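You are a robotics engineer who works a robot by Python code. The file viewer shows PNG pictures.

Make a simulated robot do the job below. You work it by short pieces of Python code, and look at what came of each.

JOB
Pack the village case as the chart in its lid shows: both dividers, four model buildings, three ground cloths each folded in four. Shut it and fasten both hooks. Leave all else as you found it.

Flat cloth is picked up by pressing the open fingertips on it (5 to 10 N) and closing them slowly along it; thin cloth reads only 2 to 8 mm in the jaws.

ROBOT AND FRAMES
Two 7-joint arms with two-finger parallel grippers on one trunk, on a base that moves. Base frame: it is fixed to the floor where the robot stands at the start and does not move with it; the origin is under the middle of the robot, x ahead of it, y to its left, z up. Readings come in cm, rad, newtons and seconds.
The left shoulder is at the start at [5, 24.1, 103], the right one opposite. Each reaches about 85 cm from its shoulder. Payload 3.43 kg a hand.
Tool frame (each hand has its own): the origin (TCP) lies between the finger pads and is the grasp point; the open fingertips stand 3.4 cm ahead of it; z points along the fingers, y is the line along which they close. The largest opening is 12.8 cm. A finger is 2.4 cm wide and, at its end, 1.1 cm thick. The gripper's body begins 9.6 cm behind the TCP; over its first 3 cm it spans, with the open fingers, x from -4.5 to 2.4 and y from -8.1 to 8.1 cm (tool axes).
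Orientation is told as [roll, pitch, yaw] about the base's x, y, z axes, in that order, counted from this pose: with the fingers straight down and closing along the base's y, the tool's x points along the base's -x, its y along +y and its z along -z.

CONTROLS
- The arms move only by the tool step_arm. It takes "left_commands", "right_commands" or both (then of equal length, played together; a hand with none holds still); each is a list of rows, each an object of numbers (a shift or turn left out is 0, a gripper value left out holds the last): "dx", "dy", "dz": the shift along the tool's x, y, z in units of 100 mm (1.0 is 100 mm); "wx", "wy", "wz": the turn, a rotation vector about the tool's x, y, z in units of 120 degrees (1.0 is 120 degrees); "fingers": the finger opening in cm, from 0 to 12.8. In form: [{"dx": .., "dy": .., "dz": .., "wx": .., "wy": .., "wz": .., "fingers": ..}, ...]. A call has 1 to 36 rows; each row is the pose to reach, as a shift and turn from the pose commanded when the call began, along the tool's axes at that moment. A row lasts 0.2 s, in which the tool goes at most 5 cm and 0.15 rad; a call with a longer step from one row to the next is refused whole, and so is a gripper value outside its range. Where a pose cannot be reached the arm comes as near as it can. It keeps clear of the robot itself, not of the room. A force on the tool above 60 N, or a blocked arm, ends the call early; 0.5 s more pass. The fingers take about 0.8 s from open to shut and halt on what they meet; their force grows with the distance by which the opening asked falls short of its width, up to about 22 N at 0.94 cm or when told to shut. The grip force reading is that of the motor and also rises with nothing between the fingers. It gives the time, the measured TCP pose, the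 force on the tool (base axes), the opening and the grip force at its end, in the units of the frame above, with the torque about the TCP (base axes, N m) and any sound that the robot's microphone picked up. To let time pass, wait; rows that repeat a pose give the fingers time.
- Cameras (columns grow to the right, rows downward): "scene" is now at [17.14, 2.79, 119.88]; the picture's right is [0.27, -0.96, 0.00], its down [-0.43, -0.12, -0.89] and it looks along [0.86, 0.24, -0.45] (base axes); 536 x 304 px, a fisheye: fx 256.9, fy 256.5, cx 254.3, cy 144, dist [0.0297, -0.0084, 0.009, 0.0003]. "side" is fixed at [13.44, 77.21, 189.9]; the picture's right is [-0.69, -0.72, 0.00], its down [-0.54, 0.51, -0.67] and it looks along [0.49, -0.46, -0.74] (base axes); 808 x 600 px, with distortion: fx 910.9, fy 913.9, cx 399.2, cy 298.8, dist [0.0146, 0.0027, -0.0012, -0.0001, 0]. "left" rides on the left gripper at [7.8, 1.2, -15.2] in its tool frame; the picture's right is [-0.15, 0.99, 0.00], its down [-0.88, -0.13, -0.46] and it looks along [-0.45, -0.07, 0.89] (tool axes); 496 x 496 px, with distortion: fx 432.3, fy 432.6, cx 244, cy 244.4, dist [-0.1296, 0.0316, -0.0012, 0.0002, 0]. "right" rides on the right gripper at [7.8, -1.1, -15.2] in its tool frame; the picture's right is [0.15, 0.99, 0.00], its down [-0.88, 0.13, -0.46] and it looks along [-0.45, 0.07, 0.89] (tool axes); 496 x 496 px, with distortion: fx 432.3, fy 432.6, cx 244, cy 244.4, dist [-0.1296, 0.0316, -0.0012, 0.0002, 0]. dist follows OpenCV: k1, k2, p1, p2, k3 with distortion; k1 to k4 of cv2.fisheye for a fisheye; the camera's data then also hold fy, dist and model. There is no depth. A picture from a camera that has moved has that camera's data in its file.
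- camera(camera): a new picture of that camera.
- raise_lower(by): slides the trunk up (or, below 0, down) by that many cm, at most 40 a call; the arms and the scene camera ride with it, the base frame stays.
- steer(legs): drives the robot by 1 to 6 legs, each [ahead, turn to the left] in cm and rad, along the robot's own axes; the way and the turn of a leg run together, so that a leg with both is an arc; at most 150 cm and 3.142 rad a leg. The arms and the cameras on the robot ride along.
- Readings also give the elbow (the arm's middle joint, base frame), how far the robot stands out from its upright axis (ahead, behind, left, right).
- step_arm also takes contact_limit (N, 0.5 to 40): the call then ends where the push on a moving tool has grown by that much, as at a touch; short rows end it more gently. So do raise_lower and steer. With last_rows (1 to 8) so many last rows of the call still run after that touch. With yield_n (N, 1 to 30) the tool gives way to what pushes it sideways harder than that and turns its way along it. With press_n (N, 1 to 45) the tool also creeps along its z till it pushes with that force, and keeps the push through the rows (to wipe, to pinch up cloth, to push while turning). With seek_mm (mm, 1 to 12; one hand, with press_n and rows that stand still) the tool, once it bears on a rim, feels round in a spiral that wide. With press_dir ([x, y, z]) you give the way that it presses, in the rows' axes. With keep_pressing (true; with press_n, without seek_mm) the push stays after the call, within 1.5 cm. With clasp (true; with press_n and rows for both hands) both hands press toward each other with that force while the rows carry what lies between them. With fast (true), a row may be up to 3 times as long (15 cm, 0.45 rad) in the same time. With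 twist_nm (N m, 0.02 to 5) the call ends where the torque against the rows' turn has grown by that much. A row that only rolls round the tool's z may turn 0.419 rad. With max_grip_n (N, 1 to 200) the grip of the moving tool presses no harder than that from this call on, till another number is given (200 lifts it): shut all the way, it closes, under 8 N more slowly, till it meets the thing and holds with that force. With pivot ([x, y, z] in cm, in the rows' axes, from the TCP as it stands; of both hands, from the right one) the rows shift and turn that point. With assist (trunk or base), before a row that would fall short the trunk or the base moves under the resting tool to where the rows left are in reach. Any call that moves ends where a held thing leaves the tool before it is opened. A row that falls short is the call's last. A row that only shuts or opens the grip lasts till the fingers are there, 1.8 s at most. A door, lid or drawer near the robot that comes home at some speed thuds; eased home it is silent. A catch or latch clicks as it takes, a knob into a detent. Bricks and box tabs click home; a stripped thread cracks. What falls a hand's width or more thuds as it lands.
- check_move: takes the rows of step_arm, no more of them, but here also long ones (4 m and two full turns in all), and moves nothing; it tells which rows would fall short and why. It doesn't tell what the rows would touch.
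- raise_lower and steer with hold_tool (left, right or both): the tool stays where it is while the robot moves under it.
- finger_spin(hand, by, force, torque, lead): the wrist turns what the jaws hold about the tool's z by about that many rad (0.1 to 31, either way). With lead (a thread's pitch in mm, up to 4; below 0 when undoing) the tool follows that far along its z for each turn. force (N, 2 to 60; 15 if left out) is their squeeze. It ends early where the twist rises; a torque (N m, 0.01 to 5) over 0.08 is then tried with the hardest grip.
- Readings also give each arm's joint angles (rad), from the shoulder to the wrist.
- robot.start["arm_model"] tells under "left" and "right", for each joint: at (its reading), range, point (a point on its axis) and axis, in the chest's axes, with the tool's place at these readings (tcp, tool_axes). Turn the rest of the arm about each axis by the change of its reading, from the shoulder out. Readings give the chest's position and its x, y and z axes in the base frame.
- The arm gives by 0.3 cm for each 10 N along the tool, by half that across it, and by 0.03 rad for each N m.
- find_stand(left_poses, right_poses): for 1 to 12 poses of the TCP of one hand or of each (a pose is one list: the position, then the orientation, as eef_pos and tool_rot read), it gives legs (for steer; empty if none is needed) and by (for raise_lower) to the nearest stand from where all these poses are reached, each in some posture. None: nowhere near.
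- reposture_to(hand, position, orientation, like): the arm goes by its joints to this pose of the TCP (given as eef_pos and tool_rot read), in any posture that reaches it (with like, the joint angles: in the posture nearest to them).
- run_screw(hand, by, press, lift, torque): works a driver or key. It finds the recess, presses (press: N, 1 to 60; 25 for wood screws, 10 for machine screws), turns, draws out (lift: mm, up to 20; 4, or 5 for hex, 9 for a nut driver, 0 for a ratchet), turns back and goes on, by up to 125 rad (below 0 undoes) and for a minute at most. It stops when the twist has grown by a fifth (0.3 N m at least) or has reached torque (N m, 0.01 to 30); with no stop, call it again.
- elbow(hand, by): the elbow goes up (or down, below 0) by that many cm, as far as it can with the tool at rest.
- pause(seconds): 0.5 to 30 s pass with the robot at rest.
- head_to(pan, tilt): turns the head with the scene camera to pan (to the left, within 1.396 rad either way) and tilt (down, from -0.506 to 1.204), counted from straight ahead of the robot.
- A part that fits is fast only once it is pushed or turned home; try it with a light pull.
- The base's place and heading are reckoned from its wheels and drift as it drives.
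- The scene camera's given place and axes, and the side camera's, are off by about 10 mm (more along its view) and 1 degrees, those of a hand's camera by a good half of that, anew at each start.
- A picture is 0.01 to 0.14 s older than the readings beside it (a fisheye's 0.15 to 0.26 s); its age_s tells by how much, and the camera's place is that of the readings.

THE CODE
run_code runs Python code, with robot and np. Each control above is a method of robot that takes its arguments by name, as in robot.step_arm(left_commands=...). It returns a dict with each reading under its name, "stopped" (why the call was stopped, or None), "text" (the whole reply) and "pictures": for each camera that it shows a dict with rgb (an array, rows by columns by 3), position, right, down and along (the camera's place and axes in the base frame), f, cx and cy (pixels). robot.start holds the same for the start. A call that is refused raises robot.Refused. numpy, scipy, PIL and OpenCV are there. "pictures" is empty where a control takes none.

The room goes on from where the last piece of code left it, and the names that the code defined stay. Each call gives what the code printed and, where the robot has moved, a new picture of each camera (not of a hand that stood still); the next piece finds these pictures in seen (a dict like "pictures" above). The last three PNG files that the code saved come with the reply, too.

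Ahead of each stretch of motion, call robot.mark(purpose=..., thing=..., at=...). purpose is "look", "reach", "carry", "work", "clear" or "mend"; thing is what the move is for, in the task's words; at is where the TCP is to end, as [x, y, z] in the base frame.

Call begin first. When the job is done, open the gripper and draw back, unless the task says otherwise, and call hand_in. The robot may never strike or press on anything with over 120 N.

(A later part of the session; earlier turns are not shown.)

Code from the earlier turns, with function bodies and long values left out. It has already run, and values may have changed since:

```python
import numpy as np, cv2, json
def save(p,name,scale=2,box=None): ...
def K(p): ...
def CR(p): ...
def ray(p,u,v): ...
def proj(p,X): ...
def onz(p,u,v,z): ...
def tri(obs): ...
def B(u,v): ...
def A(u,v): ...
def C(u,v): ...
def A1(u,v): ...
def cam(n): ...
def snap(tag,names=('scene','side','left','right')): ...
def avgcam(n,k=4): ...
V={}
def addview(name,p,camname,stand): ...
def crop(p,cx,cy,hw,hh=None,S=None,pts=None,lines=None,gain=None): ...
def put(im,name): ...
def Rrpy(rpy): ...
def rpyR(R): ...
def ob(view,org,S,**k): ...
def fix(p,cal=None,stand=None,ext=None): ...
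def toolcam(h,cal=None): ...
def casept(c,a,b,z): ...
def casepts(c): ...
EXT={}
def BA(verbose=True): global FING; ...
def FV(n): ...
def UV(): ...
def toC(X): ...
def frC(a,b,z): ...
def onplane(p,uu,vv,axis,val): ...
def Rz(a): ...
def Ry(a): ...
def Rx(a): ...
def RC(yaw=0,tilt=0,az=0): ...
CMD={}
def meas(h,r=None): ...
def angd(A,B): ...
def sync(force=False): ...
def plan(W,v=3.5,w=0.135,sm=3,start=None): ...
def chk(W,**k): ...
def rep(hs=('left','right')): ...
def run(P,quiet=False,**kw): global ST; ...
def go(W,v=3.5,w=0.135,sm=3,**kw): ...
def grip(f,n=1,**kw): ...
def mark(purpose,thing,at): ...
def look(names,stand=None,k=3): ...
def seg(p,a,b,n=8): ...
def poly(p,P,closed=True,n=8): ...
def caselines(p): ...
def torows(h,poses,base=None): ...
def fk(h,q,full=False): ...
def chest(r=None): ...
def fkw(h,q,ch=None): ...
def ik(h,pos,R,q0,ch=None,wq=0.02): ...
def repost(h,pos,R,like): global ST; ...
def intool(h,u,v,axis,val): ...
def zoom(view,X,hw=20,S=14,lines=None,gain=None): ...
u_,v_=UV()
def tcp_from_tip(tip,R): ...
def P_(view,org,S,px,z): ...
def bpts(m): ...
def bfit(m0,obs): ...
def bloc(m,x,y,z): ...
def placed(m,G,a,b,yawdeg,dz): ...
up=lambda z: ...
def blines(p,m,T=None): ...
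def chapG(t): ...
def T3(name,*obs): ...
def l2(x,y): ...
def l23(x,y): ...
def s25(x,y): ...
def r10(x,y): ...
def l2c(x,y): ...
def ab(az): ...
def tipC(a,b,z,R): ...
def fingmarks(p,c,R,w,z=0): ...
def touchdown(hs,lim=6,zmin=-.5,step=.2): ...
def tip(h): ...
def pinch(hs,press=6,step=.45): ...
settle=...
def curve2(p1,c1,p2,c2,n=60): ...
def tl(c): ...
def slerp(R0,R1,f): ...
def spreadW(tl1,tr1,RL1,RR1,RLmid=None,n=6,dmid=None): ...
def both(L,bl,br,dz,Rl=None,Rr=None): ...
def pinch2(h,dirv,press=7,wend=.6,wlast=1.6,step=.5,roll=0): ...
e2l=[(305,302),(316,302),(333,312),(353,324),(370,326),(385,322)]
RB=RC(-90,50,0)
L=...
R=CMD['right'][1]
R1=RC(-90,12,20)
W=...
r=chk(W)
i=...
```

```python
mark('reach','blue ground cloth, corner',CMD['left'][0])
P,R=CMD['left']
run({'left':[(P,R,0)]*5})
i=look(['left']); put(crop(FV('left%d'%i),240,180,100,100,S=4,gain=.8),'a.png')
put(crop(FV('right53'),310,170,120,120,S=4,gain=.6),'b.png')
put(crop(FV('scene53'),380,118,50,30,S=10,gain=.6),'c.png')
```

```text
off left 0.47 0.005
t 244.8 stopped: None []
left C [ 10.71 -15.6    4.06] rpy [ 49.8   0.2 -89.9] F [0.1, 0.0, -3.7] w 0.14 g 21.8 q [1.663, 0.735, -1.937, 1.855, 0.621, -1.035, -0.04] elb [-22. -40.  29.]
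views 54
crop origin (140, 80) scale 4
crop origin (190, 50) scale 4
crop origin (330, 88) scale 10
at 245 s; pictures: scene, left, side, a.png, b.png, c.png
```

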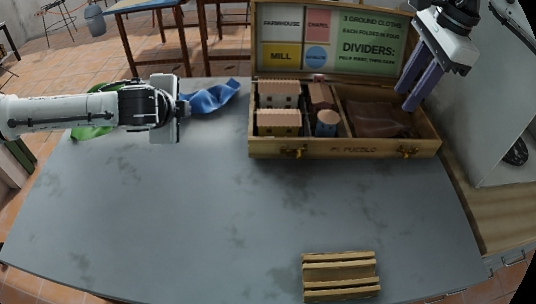

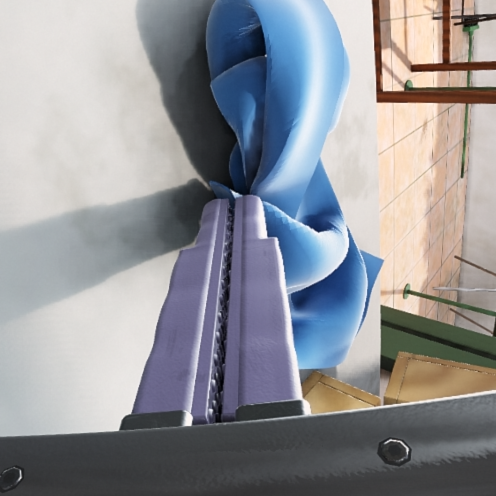

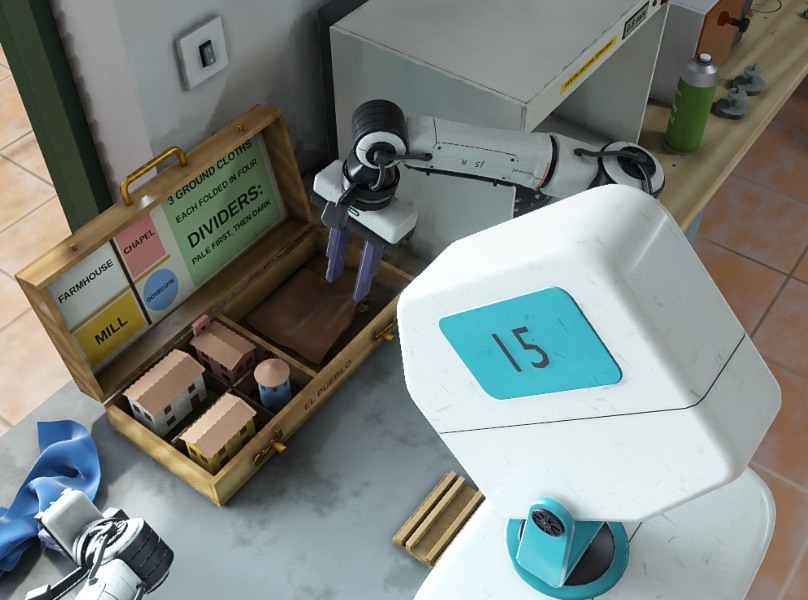

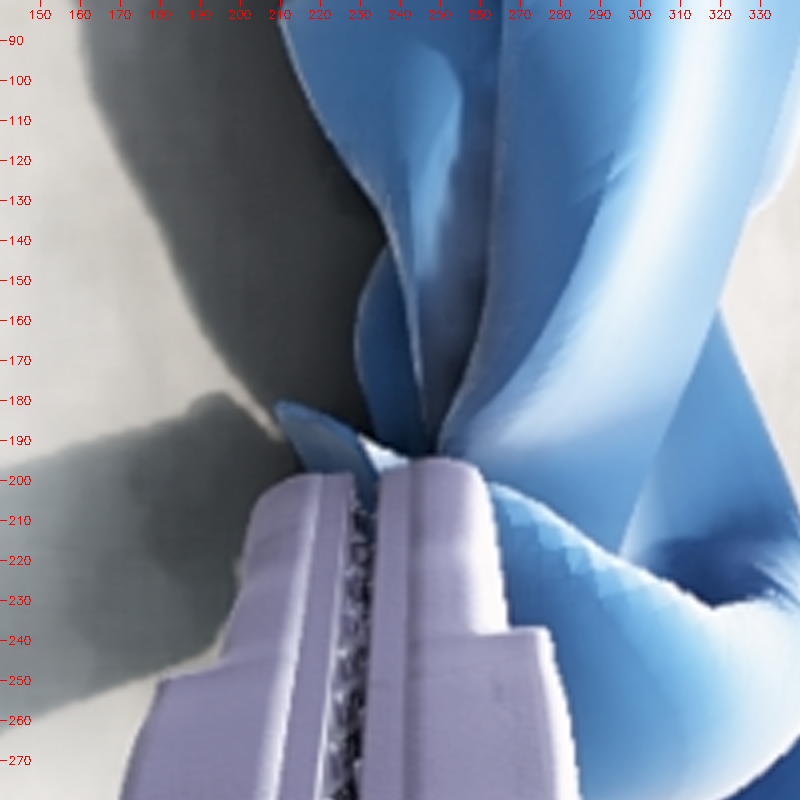

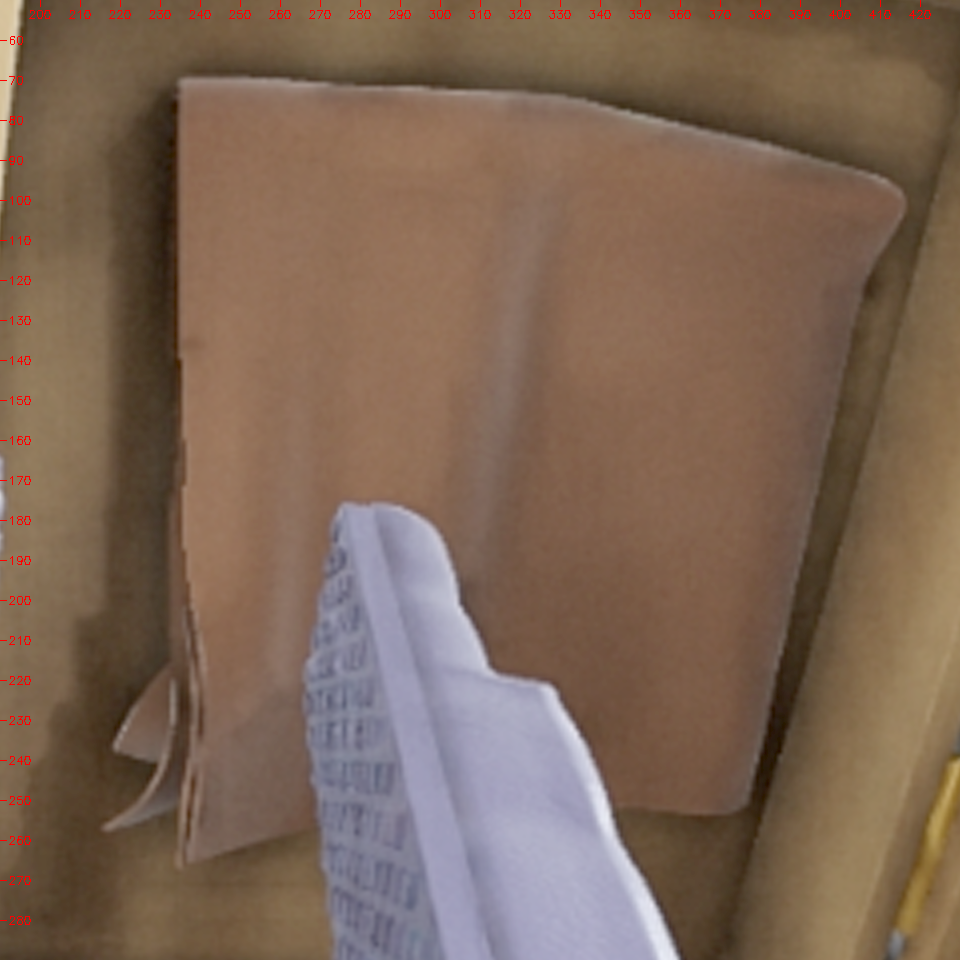

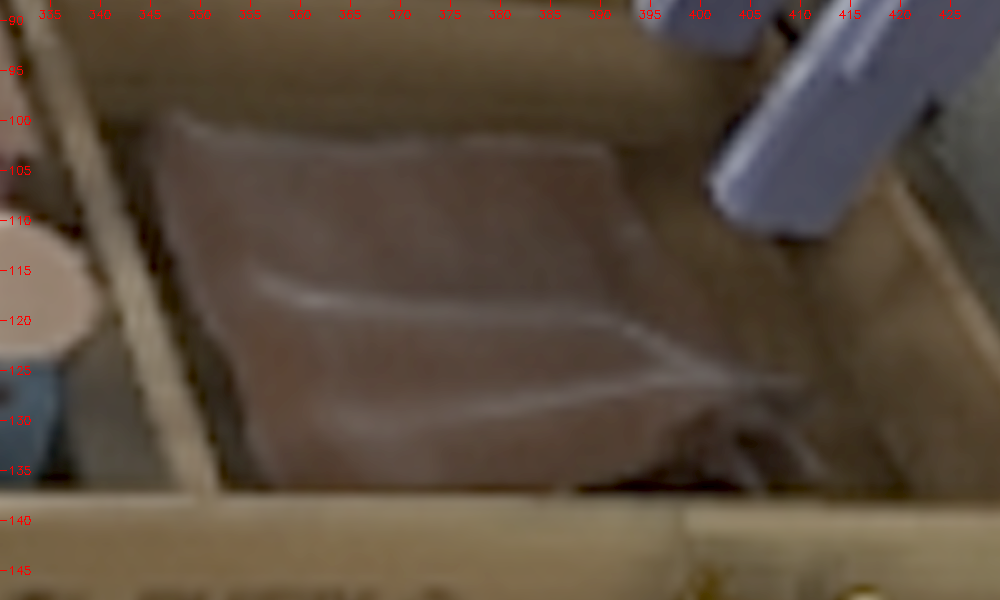

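```python
i=look(['scene','side']); EXT['side%d'%i]=EXT['side1']
put(np.hstack([crop(FV('side53'),55,515,45,50,S=6),crop(FV('side%d'%i),55,515,45,50,S=6)]),'a.png')
put(np.vstack([crop(FV('scene53'),200,105,45,25,S=10,gain=.8),crop(FV('scene%d'%i),200,105,45,25,S=10,gain=.8)]),'b.png')
put(crop(FV('left54'),235,205,35,35,S=12,gain=.8),'c.png')
```

```text
views 55
crop origin (10, 465) scale 6
crop origin (10, 465) scale 6
crop origin (155, 80) scale 10
crop origin (155, 80) scale 10
crop origin (200, 170) scale 12
at 245 s; pictures: a.png, b.png, c.png
```

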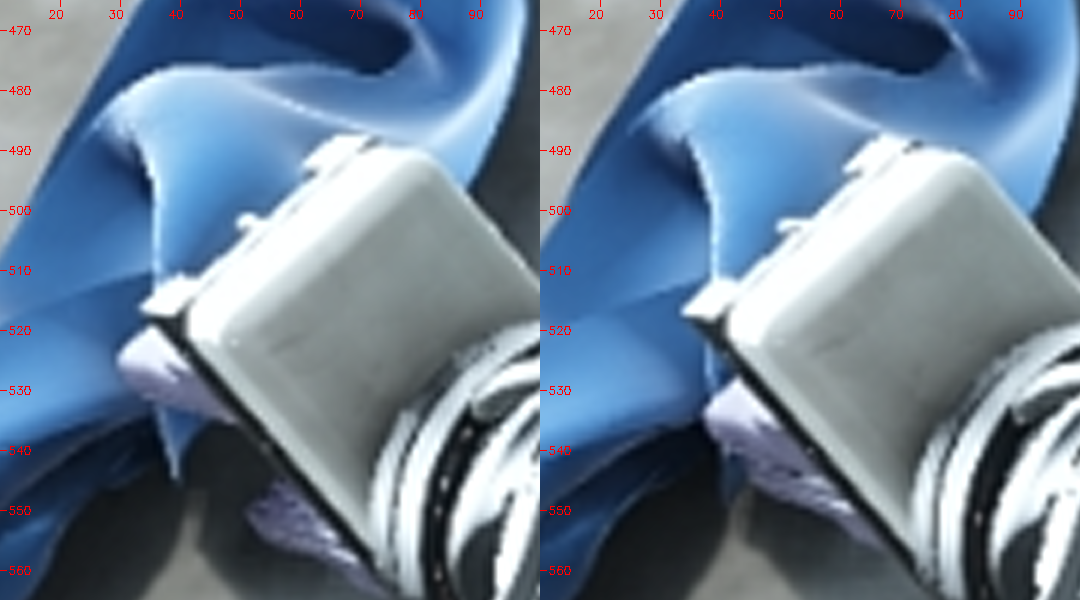

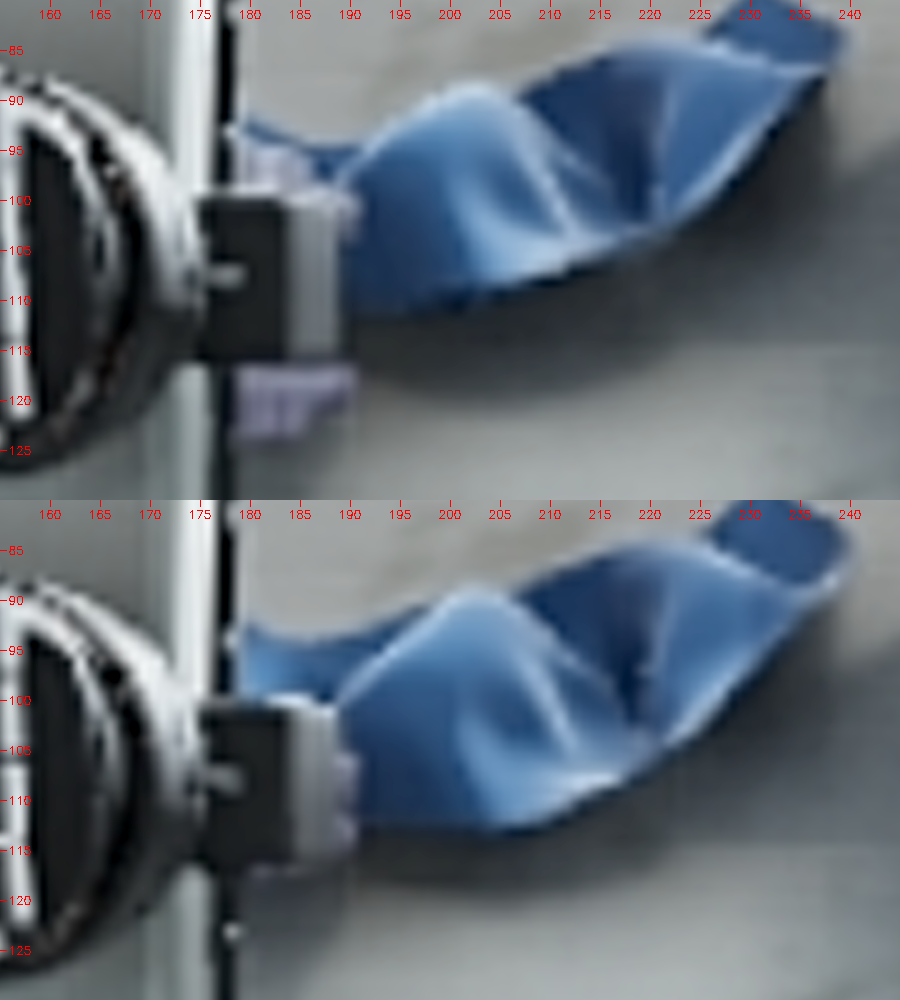

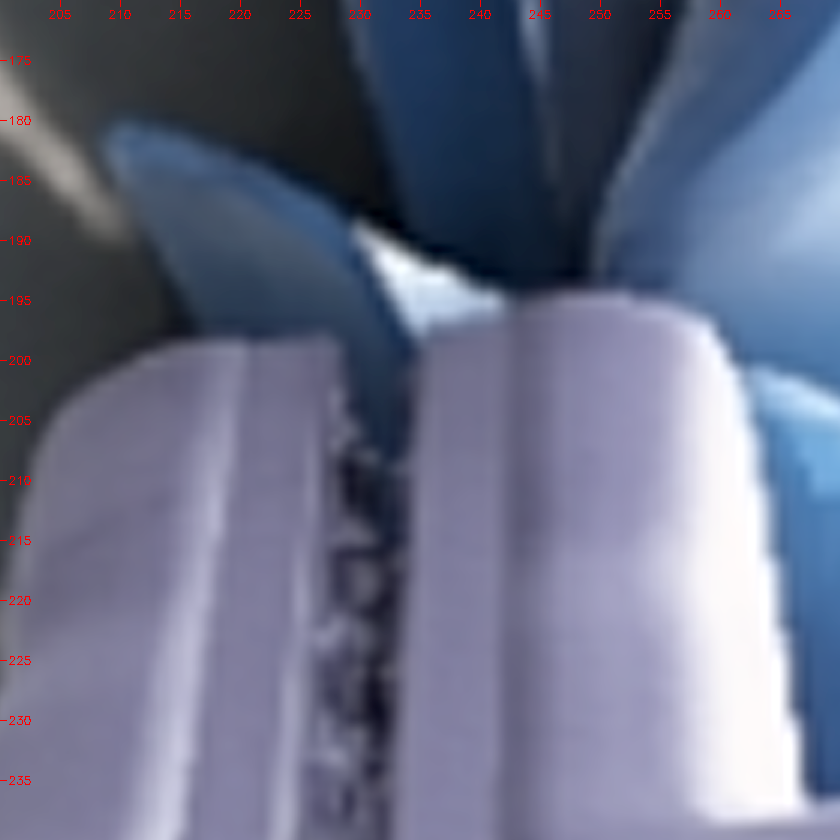

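```python
def tltip(h,c,st=None):
    P,R=meas(h,st); return (R.T@(frC(*c[:3])-P)-[0,0,3.4]).round(2)
c=T3('tip50',('left50',205,136),('side40',50,551)); print(tltip('left',c))
c=T3('tip53',('left53',219,181.5),('side53',39.5,545.5)); print(tltip('left',c))
c=T3('tip54',('left54',209,181),('side55',41,549)); print(tltip('left',c))
# edge 2 and ridge before the approach, from the two left views and the side view
print(curve2(FV('left50'),[(215,141),(230,146),(250,151),(270,156),(290,165),(305,170)],FV('left38'),e2l,300))
print(curve2(FV('left50'),[(215,143),(230,153),(241,165),(247,180),(249,200),(249,225),(254,248),(265,269),(283,286)],FV('scene46'),[(179.5,115),(181,110),(184,107),(190,107.5),(200,108.5),(210,107),(218,104),(225,100),(230,93),(237,87)],300))
print(curve2(FV('left50'),[(221,153),(224,165),(225,185),(229,208),(236,226)],FV('scene46'),[(179.5,115),(185,113.5),(192,113),(199,113.5),(205,113)],300))
```

```text
tip50 [ 11.1 -17.5   2.6] [0.1 0.1]
[ 1.88 -0.86 -2.21]
tip53 [ 13.2 -17.7   1.8] [0.1 0.1]
[ 2.05 -0.13  0.  ]
tip54 [ 12.8 -17.8   1.5] [0.13 0.13]
[ 2.19 -0.57 -0.12]
[[ 13.25 -16.43   0.95   0.  ]
 [ 13.86 -15.98   1.49   0.  ]
 [ 14.5  -15.55   2.39   0.  ]
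 [ 15.12 -15.12   3.31   0.02]
 [ 16.67 -14.08   3.52   0.  ]
 [ 19.12 -12.9    2.88   0.  ]]
[[ 11.49 -16.91   2.76   0.  ]
 [ 11.5  -16.42   3.72   0.  ]
 [ 11.57 -15.8    4.28   0.  ]
 [ 14.49 -13.71   1.81   0.  ]
 [ 14.56 -12.34   1.65   0.  ]
 [ 12.53 -11.81   3.24   0.  ]
 [ 12.1  -10.63   3.75   0.  ]
 [ 12.75  -8.87   3.76   0.  ]
 [ 14.    -6.97   3.94   0.02]]
[[ 13.69 -15.59   0.81   0.  ]
 [ 13.76 -14.81   0.8    0.  ]
 [ 12.98 -13.89   1.4    0.  ]
 [ 13.28 -12.24   1.08   0.  ]
 [ 13.12 -11.15   1.43   0.2 ]]
at 245 s; pictures: none, as the robot has not moved
```

```python
RB2=RC(-90,33,0)
p=tipC(12.4,-15.4,6.2,RB2)
mark('mend','blue ground cloth, corner',p)
go({'left':[(tipC(12.6,-15.6,4.2,RC(-90,44,0)),RC(-90,44,0),2.0),(p,RB2,4.2)]},v=2)
i=look(['scene','left','side']); EXT['side%d'%i]=EXT['side1']; print(tip('left'))
put(crop(FV('left%d'%i),250,170,110,110,S=4,gain=.8),'a.png');put(crop(FV('side%d'%i),55,515,45,50,S=8),'b.png');put(crop(FV('scene%d'%i),200,105,45,25,S=10,gain=.8),'c.png')
```

```text
off left 0.47 0.006
t 246.3 stopped: None []
left C [ 10.58 -15.27   8.39] rpy [ 32.8   0.2 -90. ] F [0.8, -0.7, -3.8] w 4.21 g 0.0 q [1.806, 0.661, -1.857, 1.658, 1.227, -1.127, -0.449] elb [-21. -39.  32.]
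views 56
[ 12.42 -15.28   5.75]
crop origin (140, 60) scale 4
crop origin (10, 465) scale 8
crop origin (155, 80) scale 10
at 246 s; pictures: scene, left, side, a.png, b.png, c.png
```

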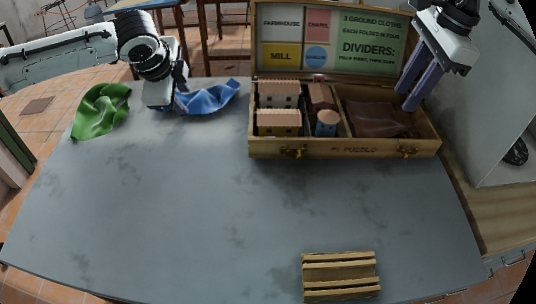

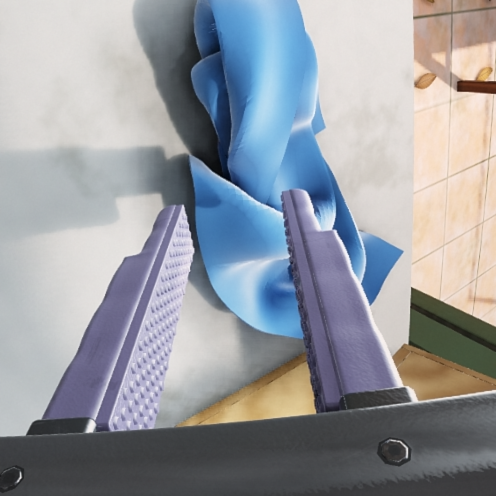

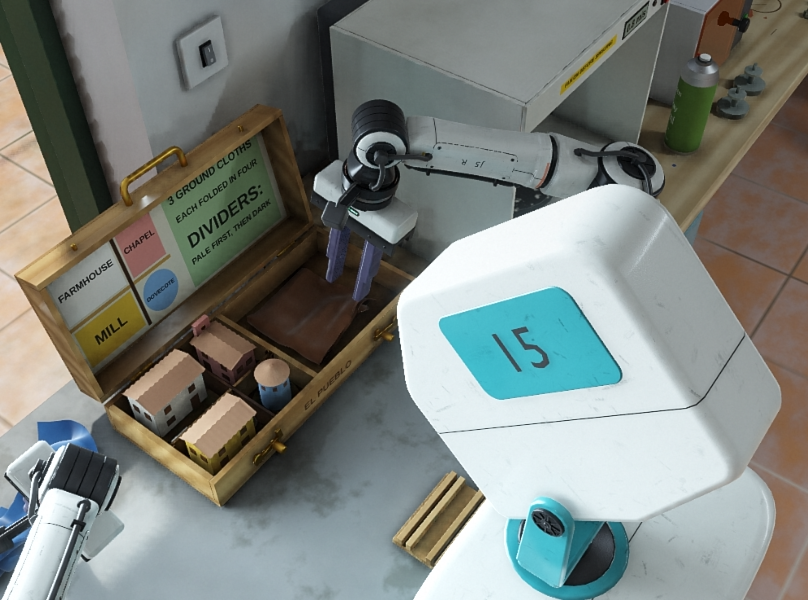

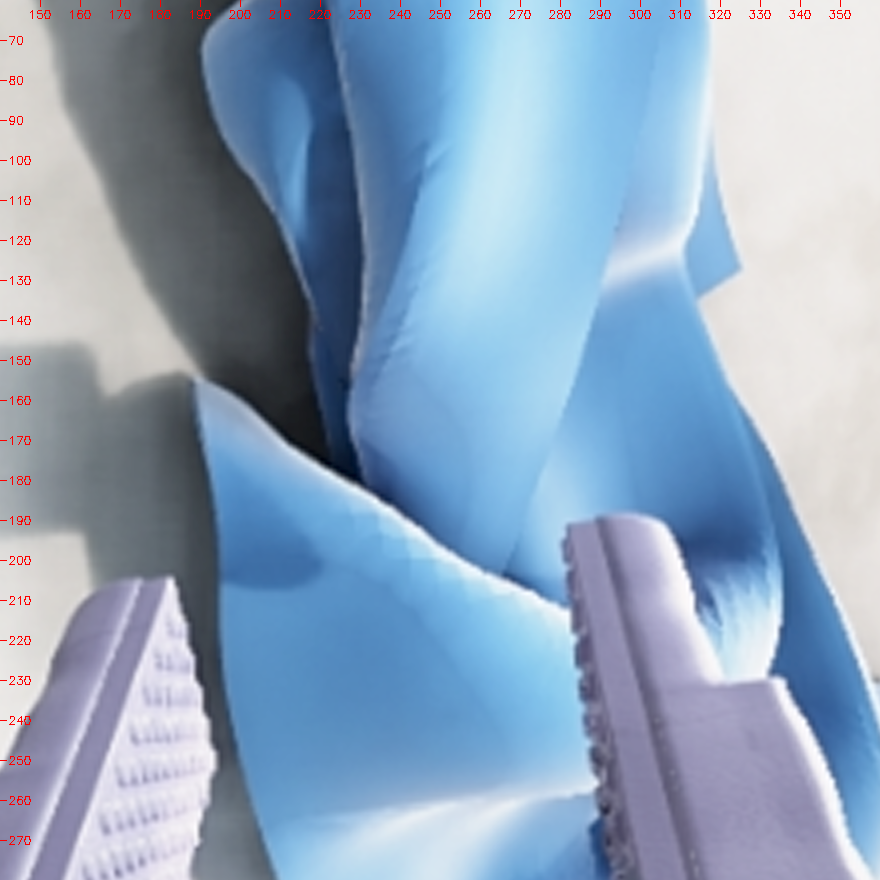

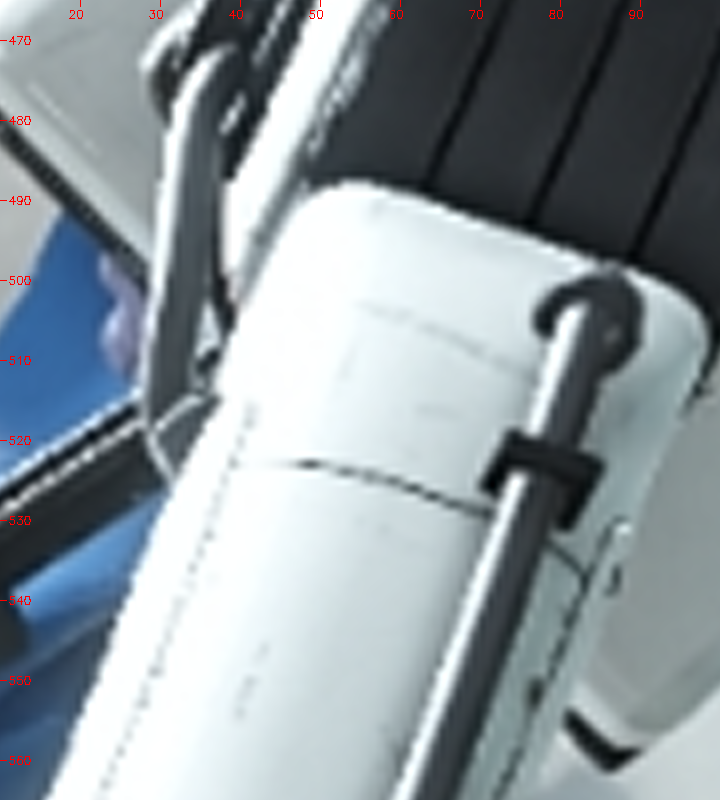

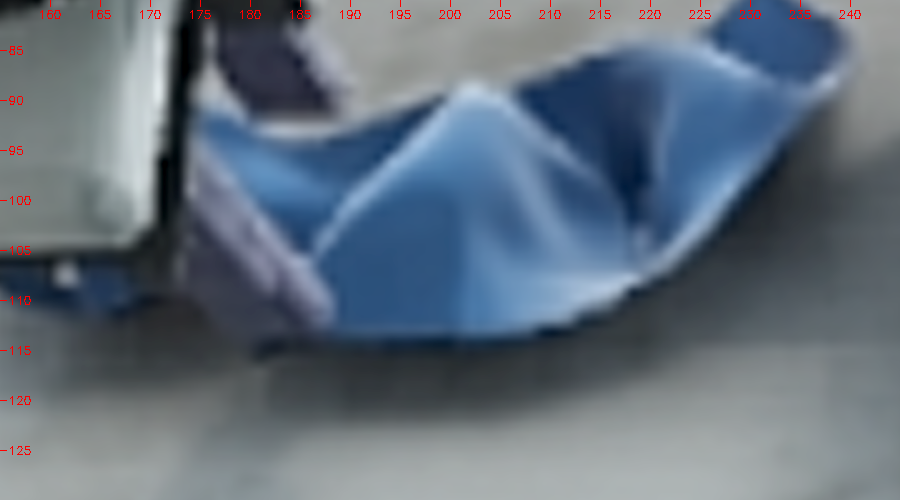

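```python
l,s=FV('left56'),FV('scene56')
c=T3('tip',('left56',188,154),('scene56',180,116))
fr=[(188,154),(193,180),(195,205),(197,235),(203,262),(212,285),(230,312),(260,330),(300,340)]
print(curve2(s,[(186,114),(192,114),(200,114.5),(206,114),(212,112),(220,107)],l,fr,300))
print(curve2(s,[(186.5,105.5),(190,100),(195,95),(202,88.5)],l,[(188,154),(198,159),(210,170),(230,181),(250,195),(266,203),(283,212),(315,222),(335,215)],300))
for uv in [(188,154),(193,180),(195,205),(197,235)]: print([onplane(l,*uv,2,z).round(1) for z in (0,1,2)])
# shadow of the tip tells its height: compare with view 50
print(onplane(FV('left50'),206,147,2,-.2).round(2), onplane(l,190,156,2,-.2).round(2))
```

```text
tip [ 12.9 -17.7   0.7] [0.12 0.12]
[[ 12.61 -15.92   1.45   0.  ]
 [ 12.24 -14.25   1.73   0.  ]
 [ 12.17 -12.24   1.59   0.02]
 [ 12.29 -10.75   1.63   0.02]
 [ 12.58  -9.27   2.01   0.  ]
 [ 13.61  -7.37   2.72   0.02]]
[[ 14.31 -15.91   2.79   0.  ]
 [ 15.11 -14.99   3.87   0.02]
 [ 16.45 -13.88   4.41   0.  ]
 [ 19.5  -12.66   4.27   0.  ]]
[array([ 13.3, -17.4,   0. ]), array([ 12.9, -17.6,   1. ]), array([ 12.5, -17.9,   2. ])]
[array([ 13.3, -15.9,   0. ]), array([ 12.9, -16.2,   1. ]), array([ 12.4, -16.6,   2. ])]
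[array([ 13.1, -14.4,   0. ]), array([ 12.7, -14.8,   1. ]), array([ 12.3, -15.2,   2. ])]
[array([ 12.8, -12.6,   0. ]), array([ 12.4, -13.1,   1. ]), array([ 12. , -13.6,   2. ])]
[ 13.53 -15.95  -0.2 ] [ 13.48 -17.18  -0.2 ]
at 246 s; pictures: none, as the robot has not moved
```

```python
RP=RC(-90,7,0)
W={'left':[(tipC(12.7,-15.0,5.2,RC(-90,12,0)),RC(-90,12,0),3.9),(tipC(12.7,-15.0,1.6,RP),RP,3.9,1.5)]}
r=chk(W)
if 'short' not in r['text']:
    mark('mend','blue ground cloth, corner',tipC(12.7,-15,.3,RP))
    go(W)
    i=look(['left']); put(crop(FV('left%d'%i),240,190,100,100,S=4,gain=.8),'a.png'); print(tip('left'))
```

```text
8 rows: every row is in reach
  off left 0.43 0.007
t 248.3 stopped: None []
left C [ 12.36 -14.99   4.34] rpy [  6.7   0.2 -89.8] F [-0.6, 0.2, -1.5] w 3.92 g 0.1 q [1.686, 0.36, -1.796, 0.963, 1.696, -1.388, -0.967] elb [-16. -30.  30.]
views 57
crop origin (140, 90) scale 4
[ 12.76 -15.     1.18]
at 249 s; pictures: scene, left, side, a.png
```

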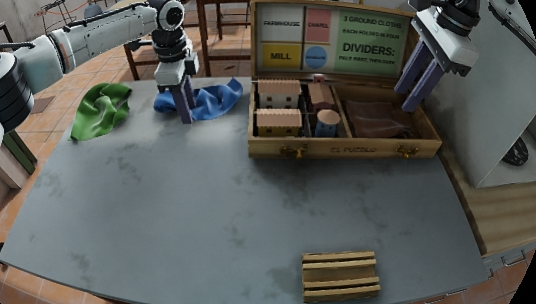

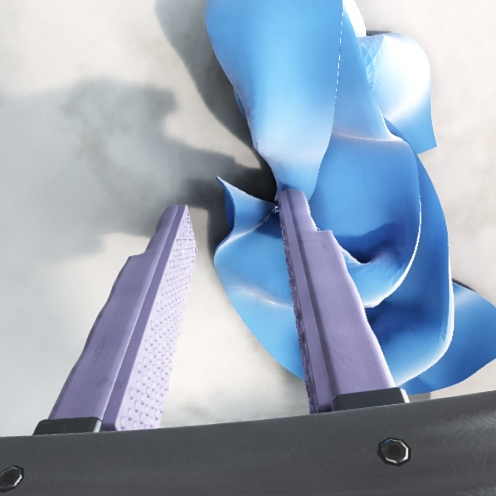

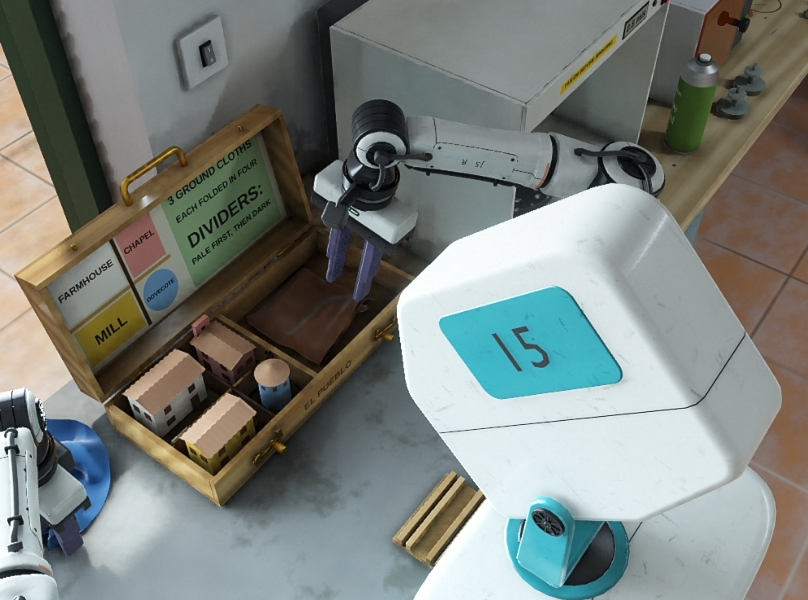

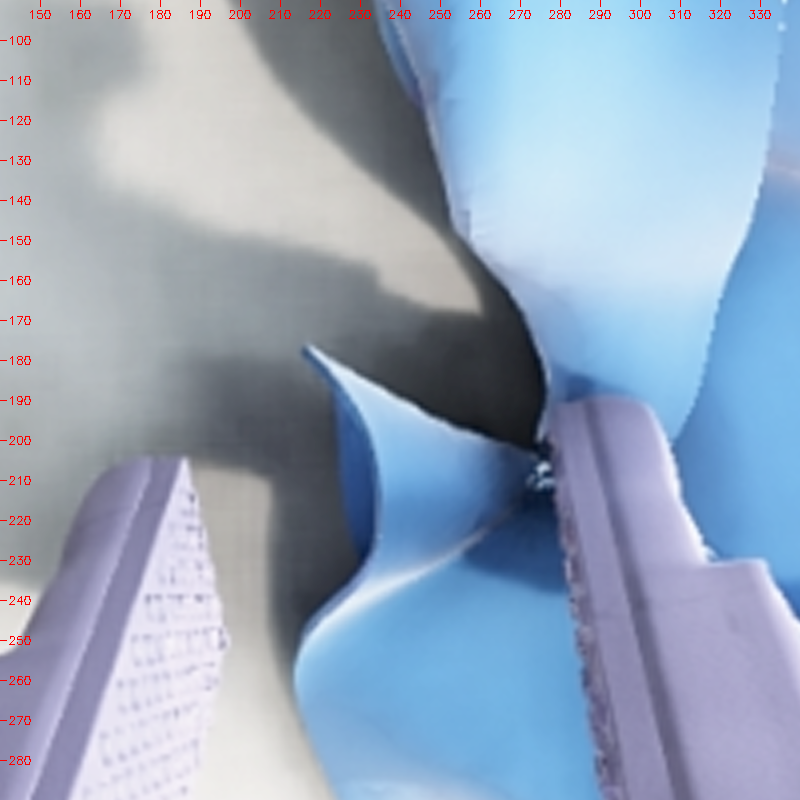

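```python
mark('mend','blue ground cloth, corner',tipC(14.5,-15,.3,RP))
CMD['left']=meas('left')
touchdown(['left'],lim=5,zmin=-.1,step=.3)
i=look(['left']); a=crop(FV('left%d'%i),240,200,80,80,S=4,gain=.8)
pinch2('left',u_,press=4,wend=.4,wlast=1.6,step=.6)
i=look(['left','scene']); put(np.hstack([a,crop(FV('left%d'%i),240,200,80,80,S=4,gain=.8)]),'a.png'); put(crop(FV('scene%d'%i),200,105,45,25,S=10,gain=.8),'c.png')
```

```text
t 250.2 stopped: stopped in row 5 (left hand): the force on the tool changed by as much as was asked; the commanded pose now lies on the row's line, as far along as the tool got []
left C [ 12.34 -14.91   3.53] rpy [  6.8   0.1 -89.8] F [0.1, -0.1, -1.0] w 3.92 g 0.1 q [1.67, 0.36, -1.792, 0.967, 1.684, -1.377, -0.962] elb [-16. -30.  30.]
left tip [ 12.74 -14.92   0.37]
views 58
crop origin (160, 120) scale 4
t 252.8 stopped: None []
left C [ 14.09 -14.98   3.35] rpy [  7.   -0.2 -89.7] F [-1.1, 0.1, 3.5] w 1.08 g 22.0 q [1.644, 0.298, -1.773, 0.819, 1.688, -1.381, -1.042] elb [-16. -28.  29.]
left tip [ 14.51 -14.96   0.19]
views 59
crop origin (160, 120) scale 4
crop origin (155, 80) scale 10
at 253 s; pictures: scene, left, side, a.png, c.png
```

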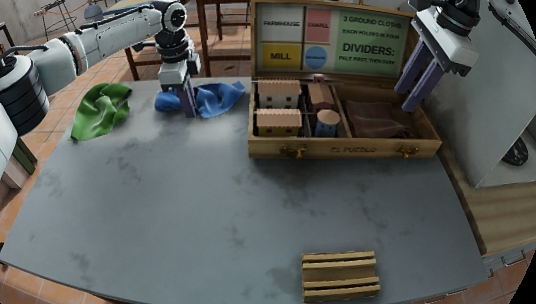

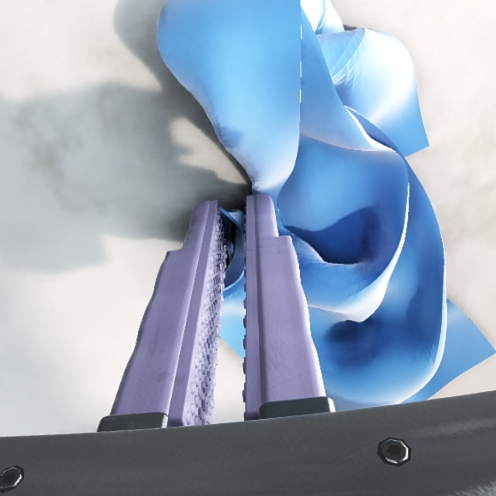

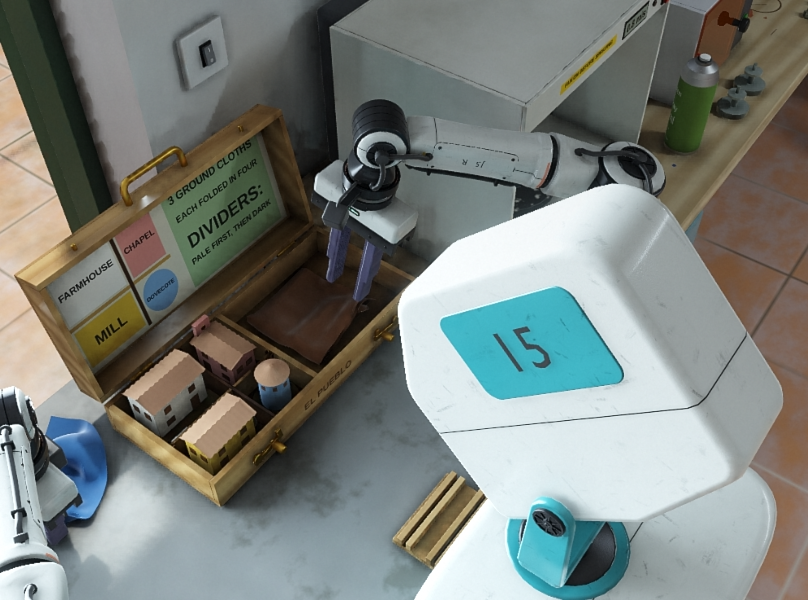

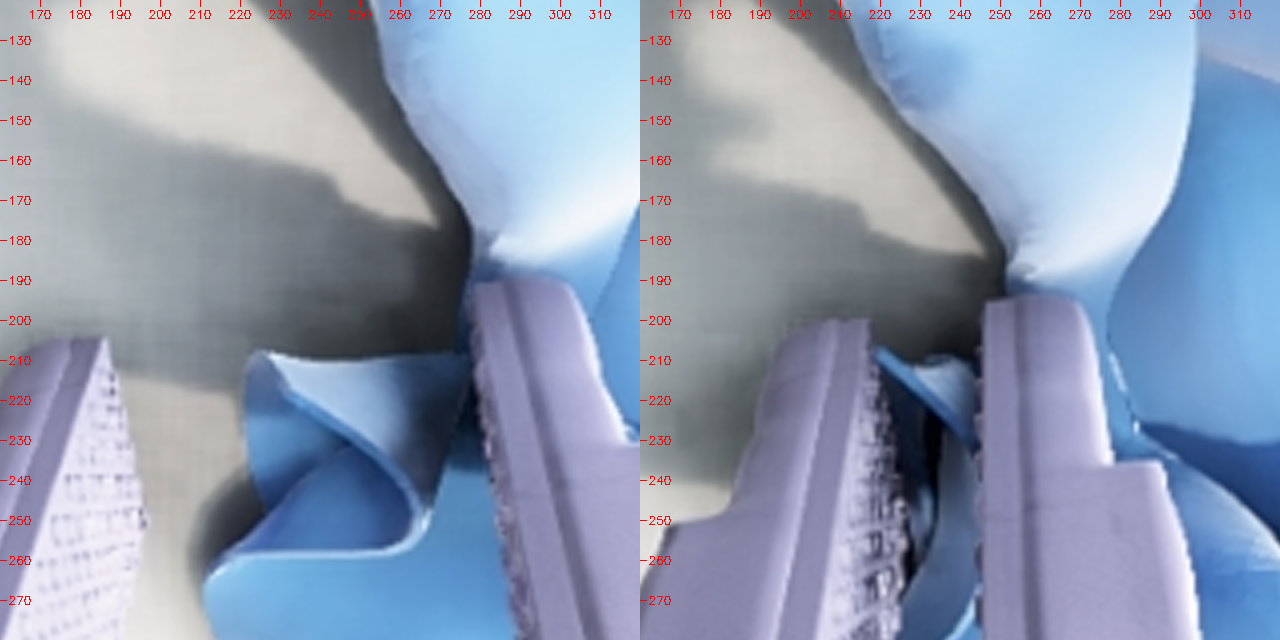

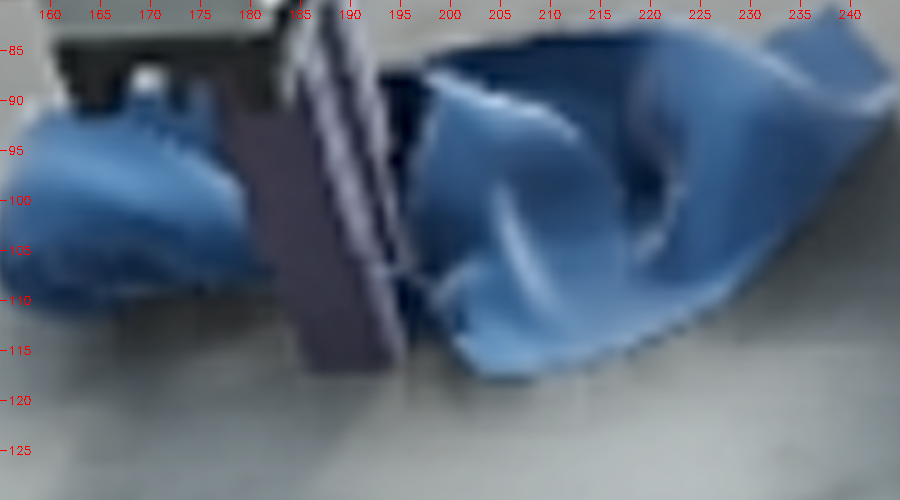

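```python
R=RC(-90,12,0); p=tipC(13,-15.5,5,R)
mark('work','blue ground cloth, lift by the corner',p)
go({'left':[(p,R,None)]},v=1.8)
i=look(['left','scene']); put(crop(FV('left%d'%i),250,210,120,120,S=4,gain=.8),'a.png'); put(crop(FV('scene%d'%i),200,100,50,30,S=10,gain=.8),'c.png')
```

```text
t 254.1 stopped: None []
left C [ 12.38 -15.51   7.88] rpy [ 11.5   0.4 -90.1] F [0.9, -0.3, -2.3] w 1.04 g 21.8 q [1.74, 0.435, -1.758, 1.101, 1.63, -1.386, -0.901] elb [-17. -32.  32.]
views 60
crop origin (130, 90) scale 4
crop origin (150, 70) scale 10
at 254 s; pictures: scene, left, side, a.png, c.png
```

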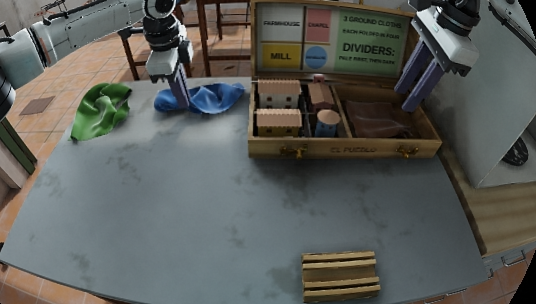

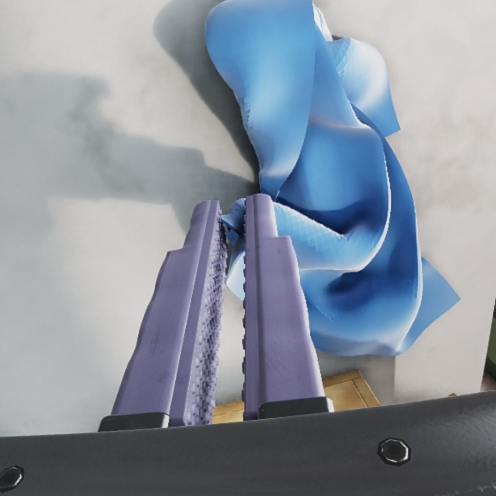

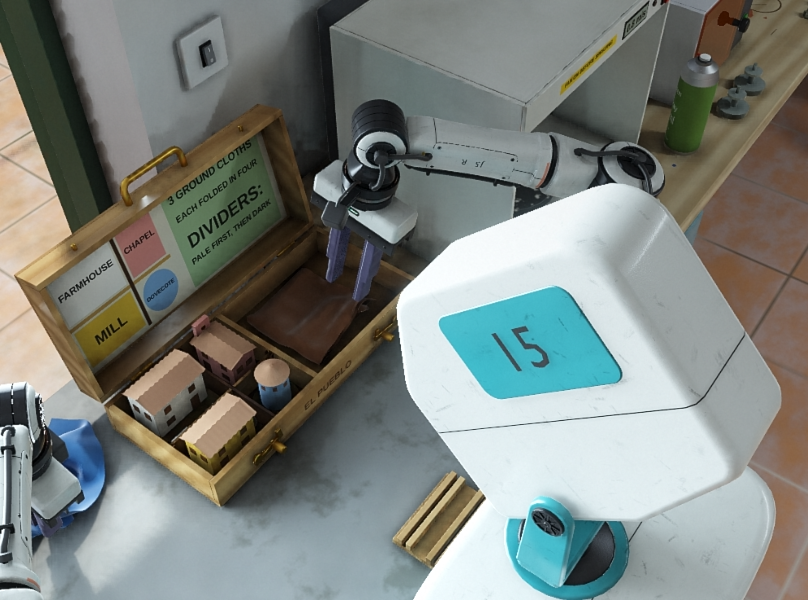

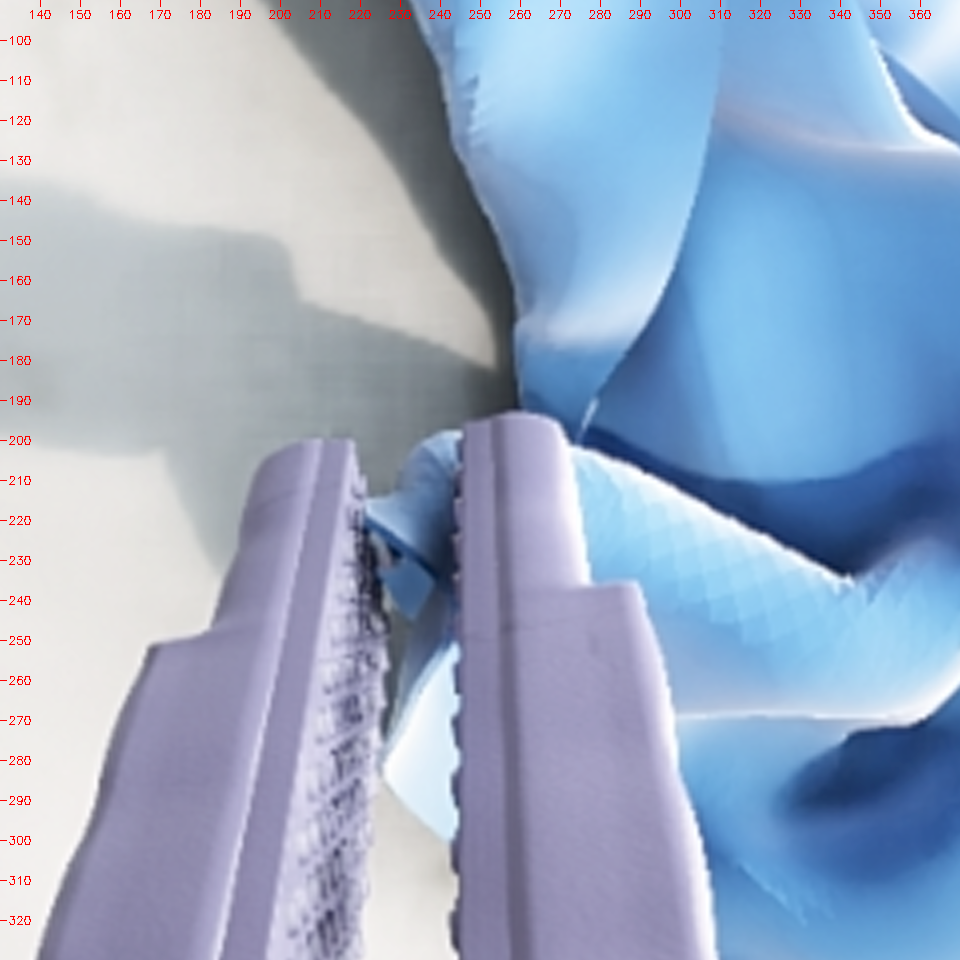

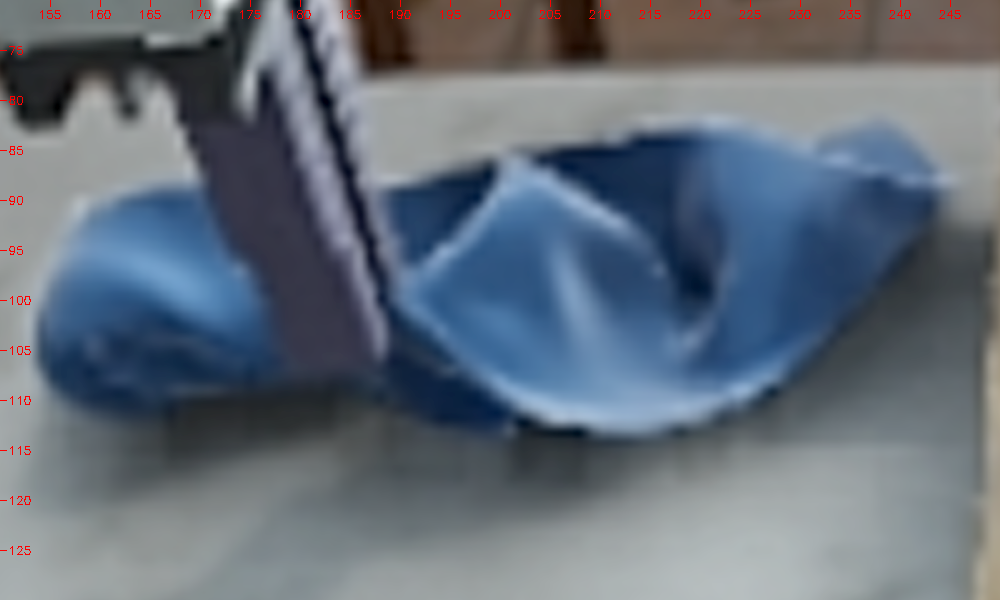

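```python
R1=RC(-90,18,0);R2=RC(-90,22,0); RR=RC(-112,85,68); R0=CMD['right'][1]
W={'left':[(tipC(12,-17,15,R1),R1,None,2.2),(tipC(6,-18,28,R2),R2,None,2.2),(tipC(-2,-18.5,37,R2),R2,None,2.0),(tipC(-4,-18.5,42,R2),R2,None,1.5)],
   'right':[(tipC(-2,25,18,slerp(R0,RR,.2)),slerp(R0,RR,.2),None),(tipC(-6,15,21,slerp(R0,RR,.55)),slerp(R0,RR,.55),None),(tipC(-9,5,21,slerp(R0,RR,.85)),slerp(R0,RR,.85),None),(tipC(-10,0,21,RR),RR,3.0)]}
r=chk(W)
if 'short' not in r['text']:
    mark('work','blue ground cloth, lift by the corner',W['left'][-1][0])
    go(W,sm=4); settle()
    i=look(['scene','left','right','side']); EXT['side%d'%i]=EXT['side1']
    put(crop(FV('scene%d'%i),130,90,90,90,S=5,gain=.7),'a.png'); save(V['left%d'%i],'b.png',2); save(V['right%d'%i],'c.png',2)
```

```text
23 rows: every row is in reach
  off left 0.4 0.01
t 259.5 stopped: None []
left C [ -4.96 -18.28  44.83] rpy [ 21.6   0.4 -90. ] F [0.6, -0.1, -3.0] w 1.04 g 22.2 q [2.52, 0.572, -1.676, 1.281, 1.974, -1.909, -0.817] elb [-30. -36.  49.]
right C [-11.3    3.15  20.86] rpy [  -6.5   84.6 -118. ] F [0.5, -3.3, -0.6] w 2.95 g 0.0 q [1.141, 1.04, -1.262, 2.363, -2.126, 0.211, 0.368] elb [-31.  53.  20.]
settled after 7
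views 61
crop origin (40, 0) scale 5
at 263 s; pictures: scene, right, left, side, a.png, b.png, c.png
```

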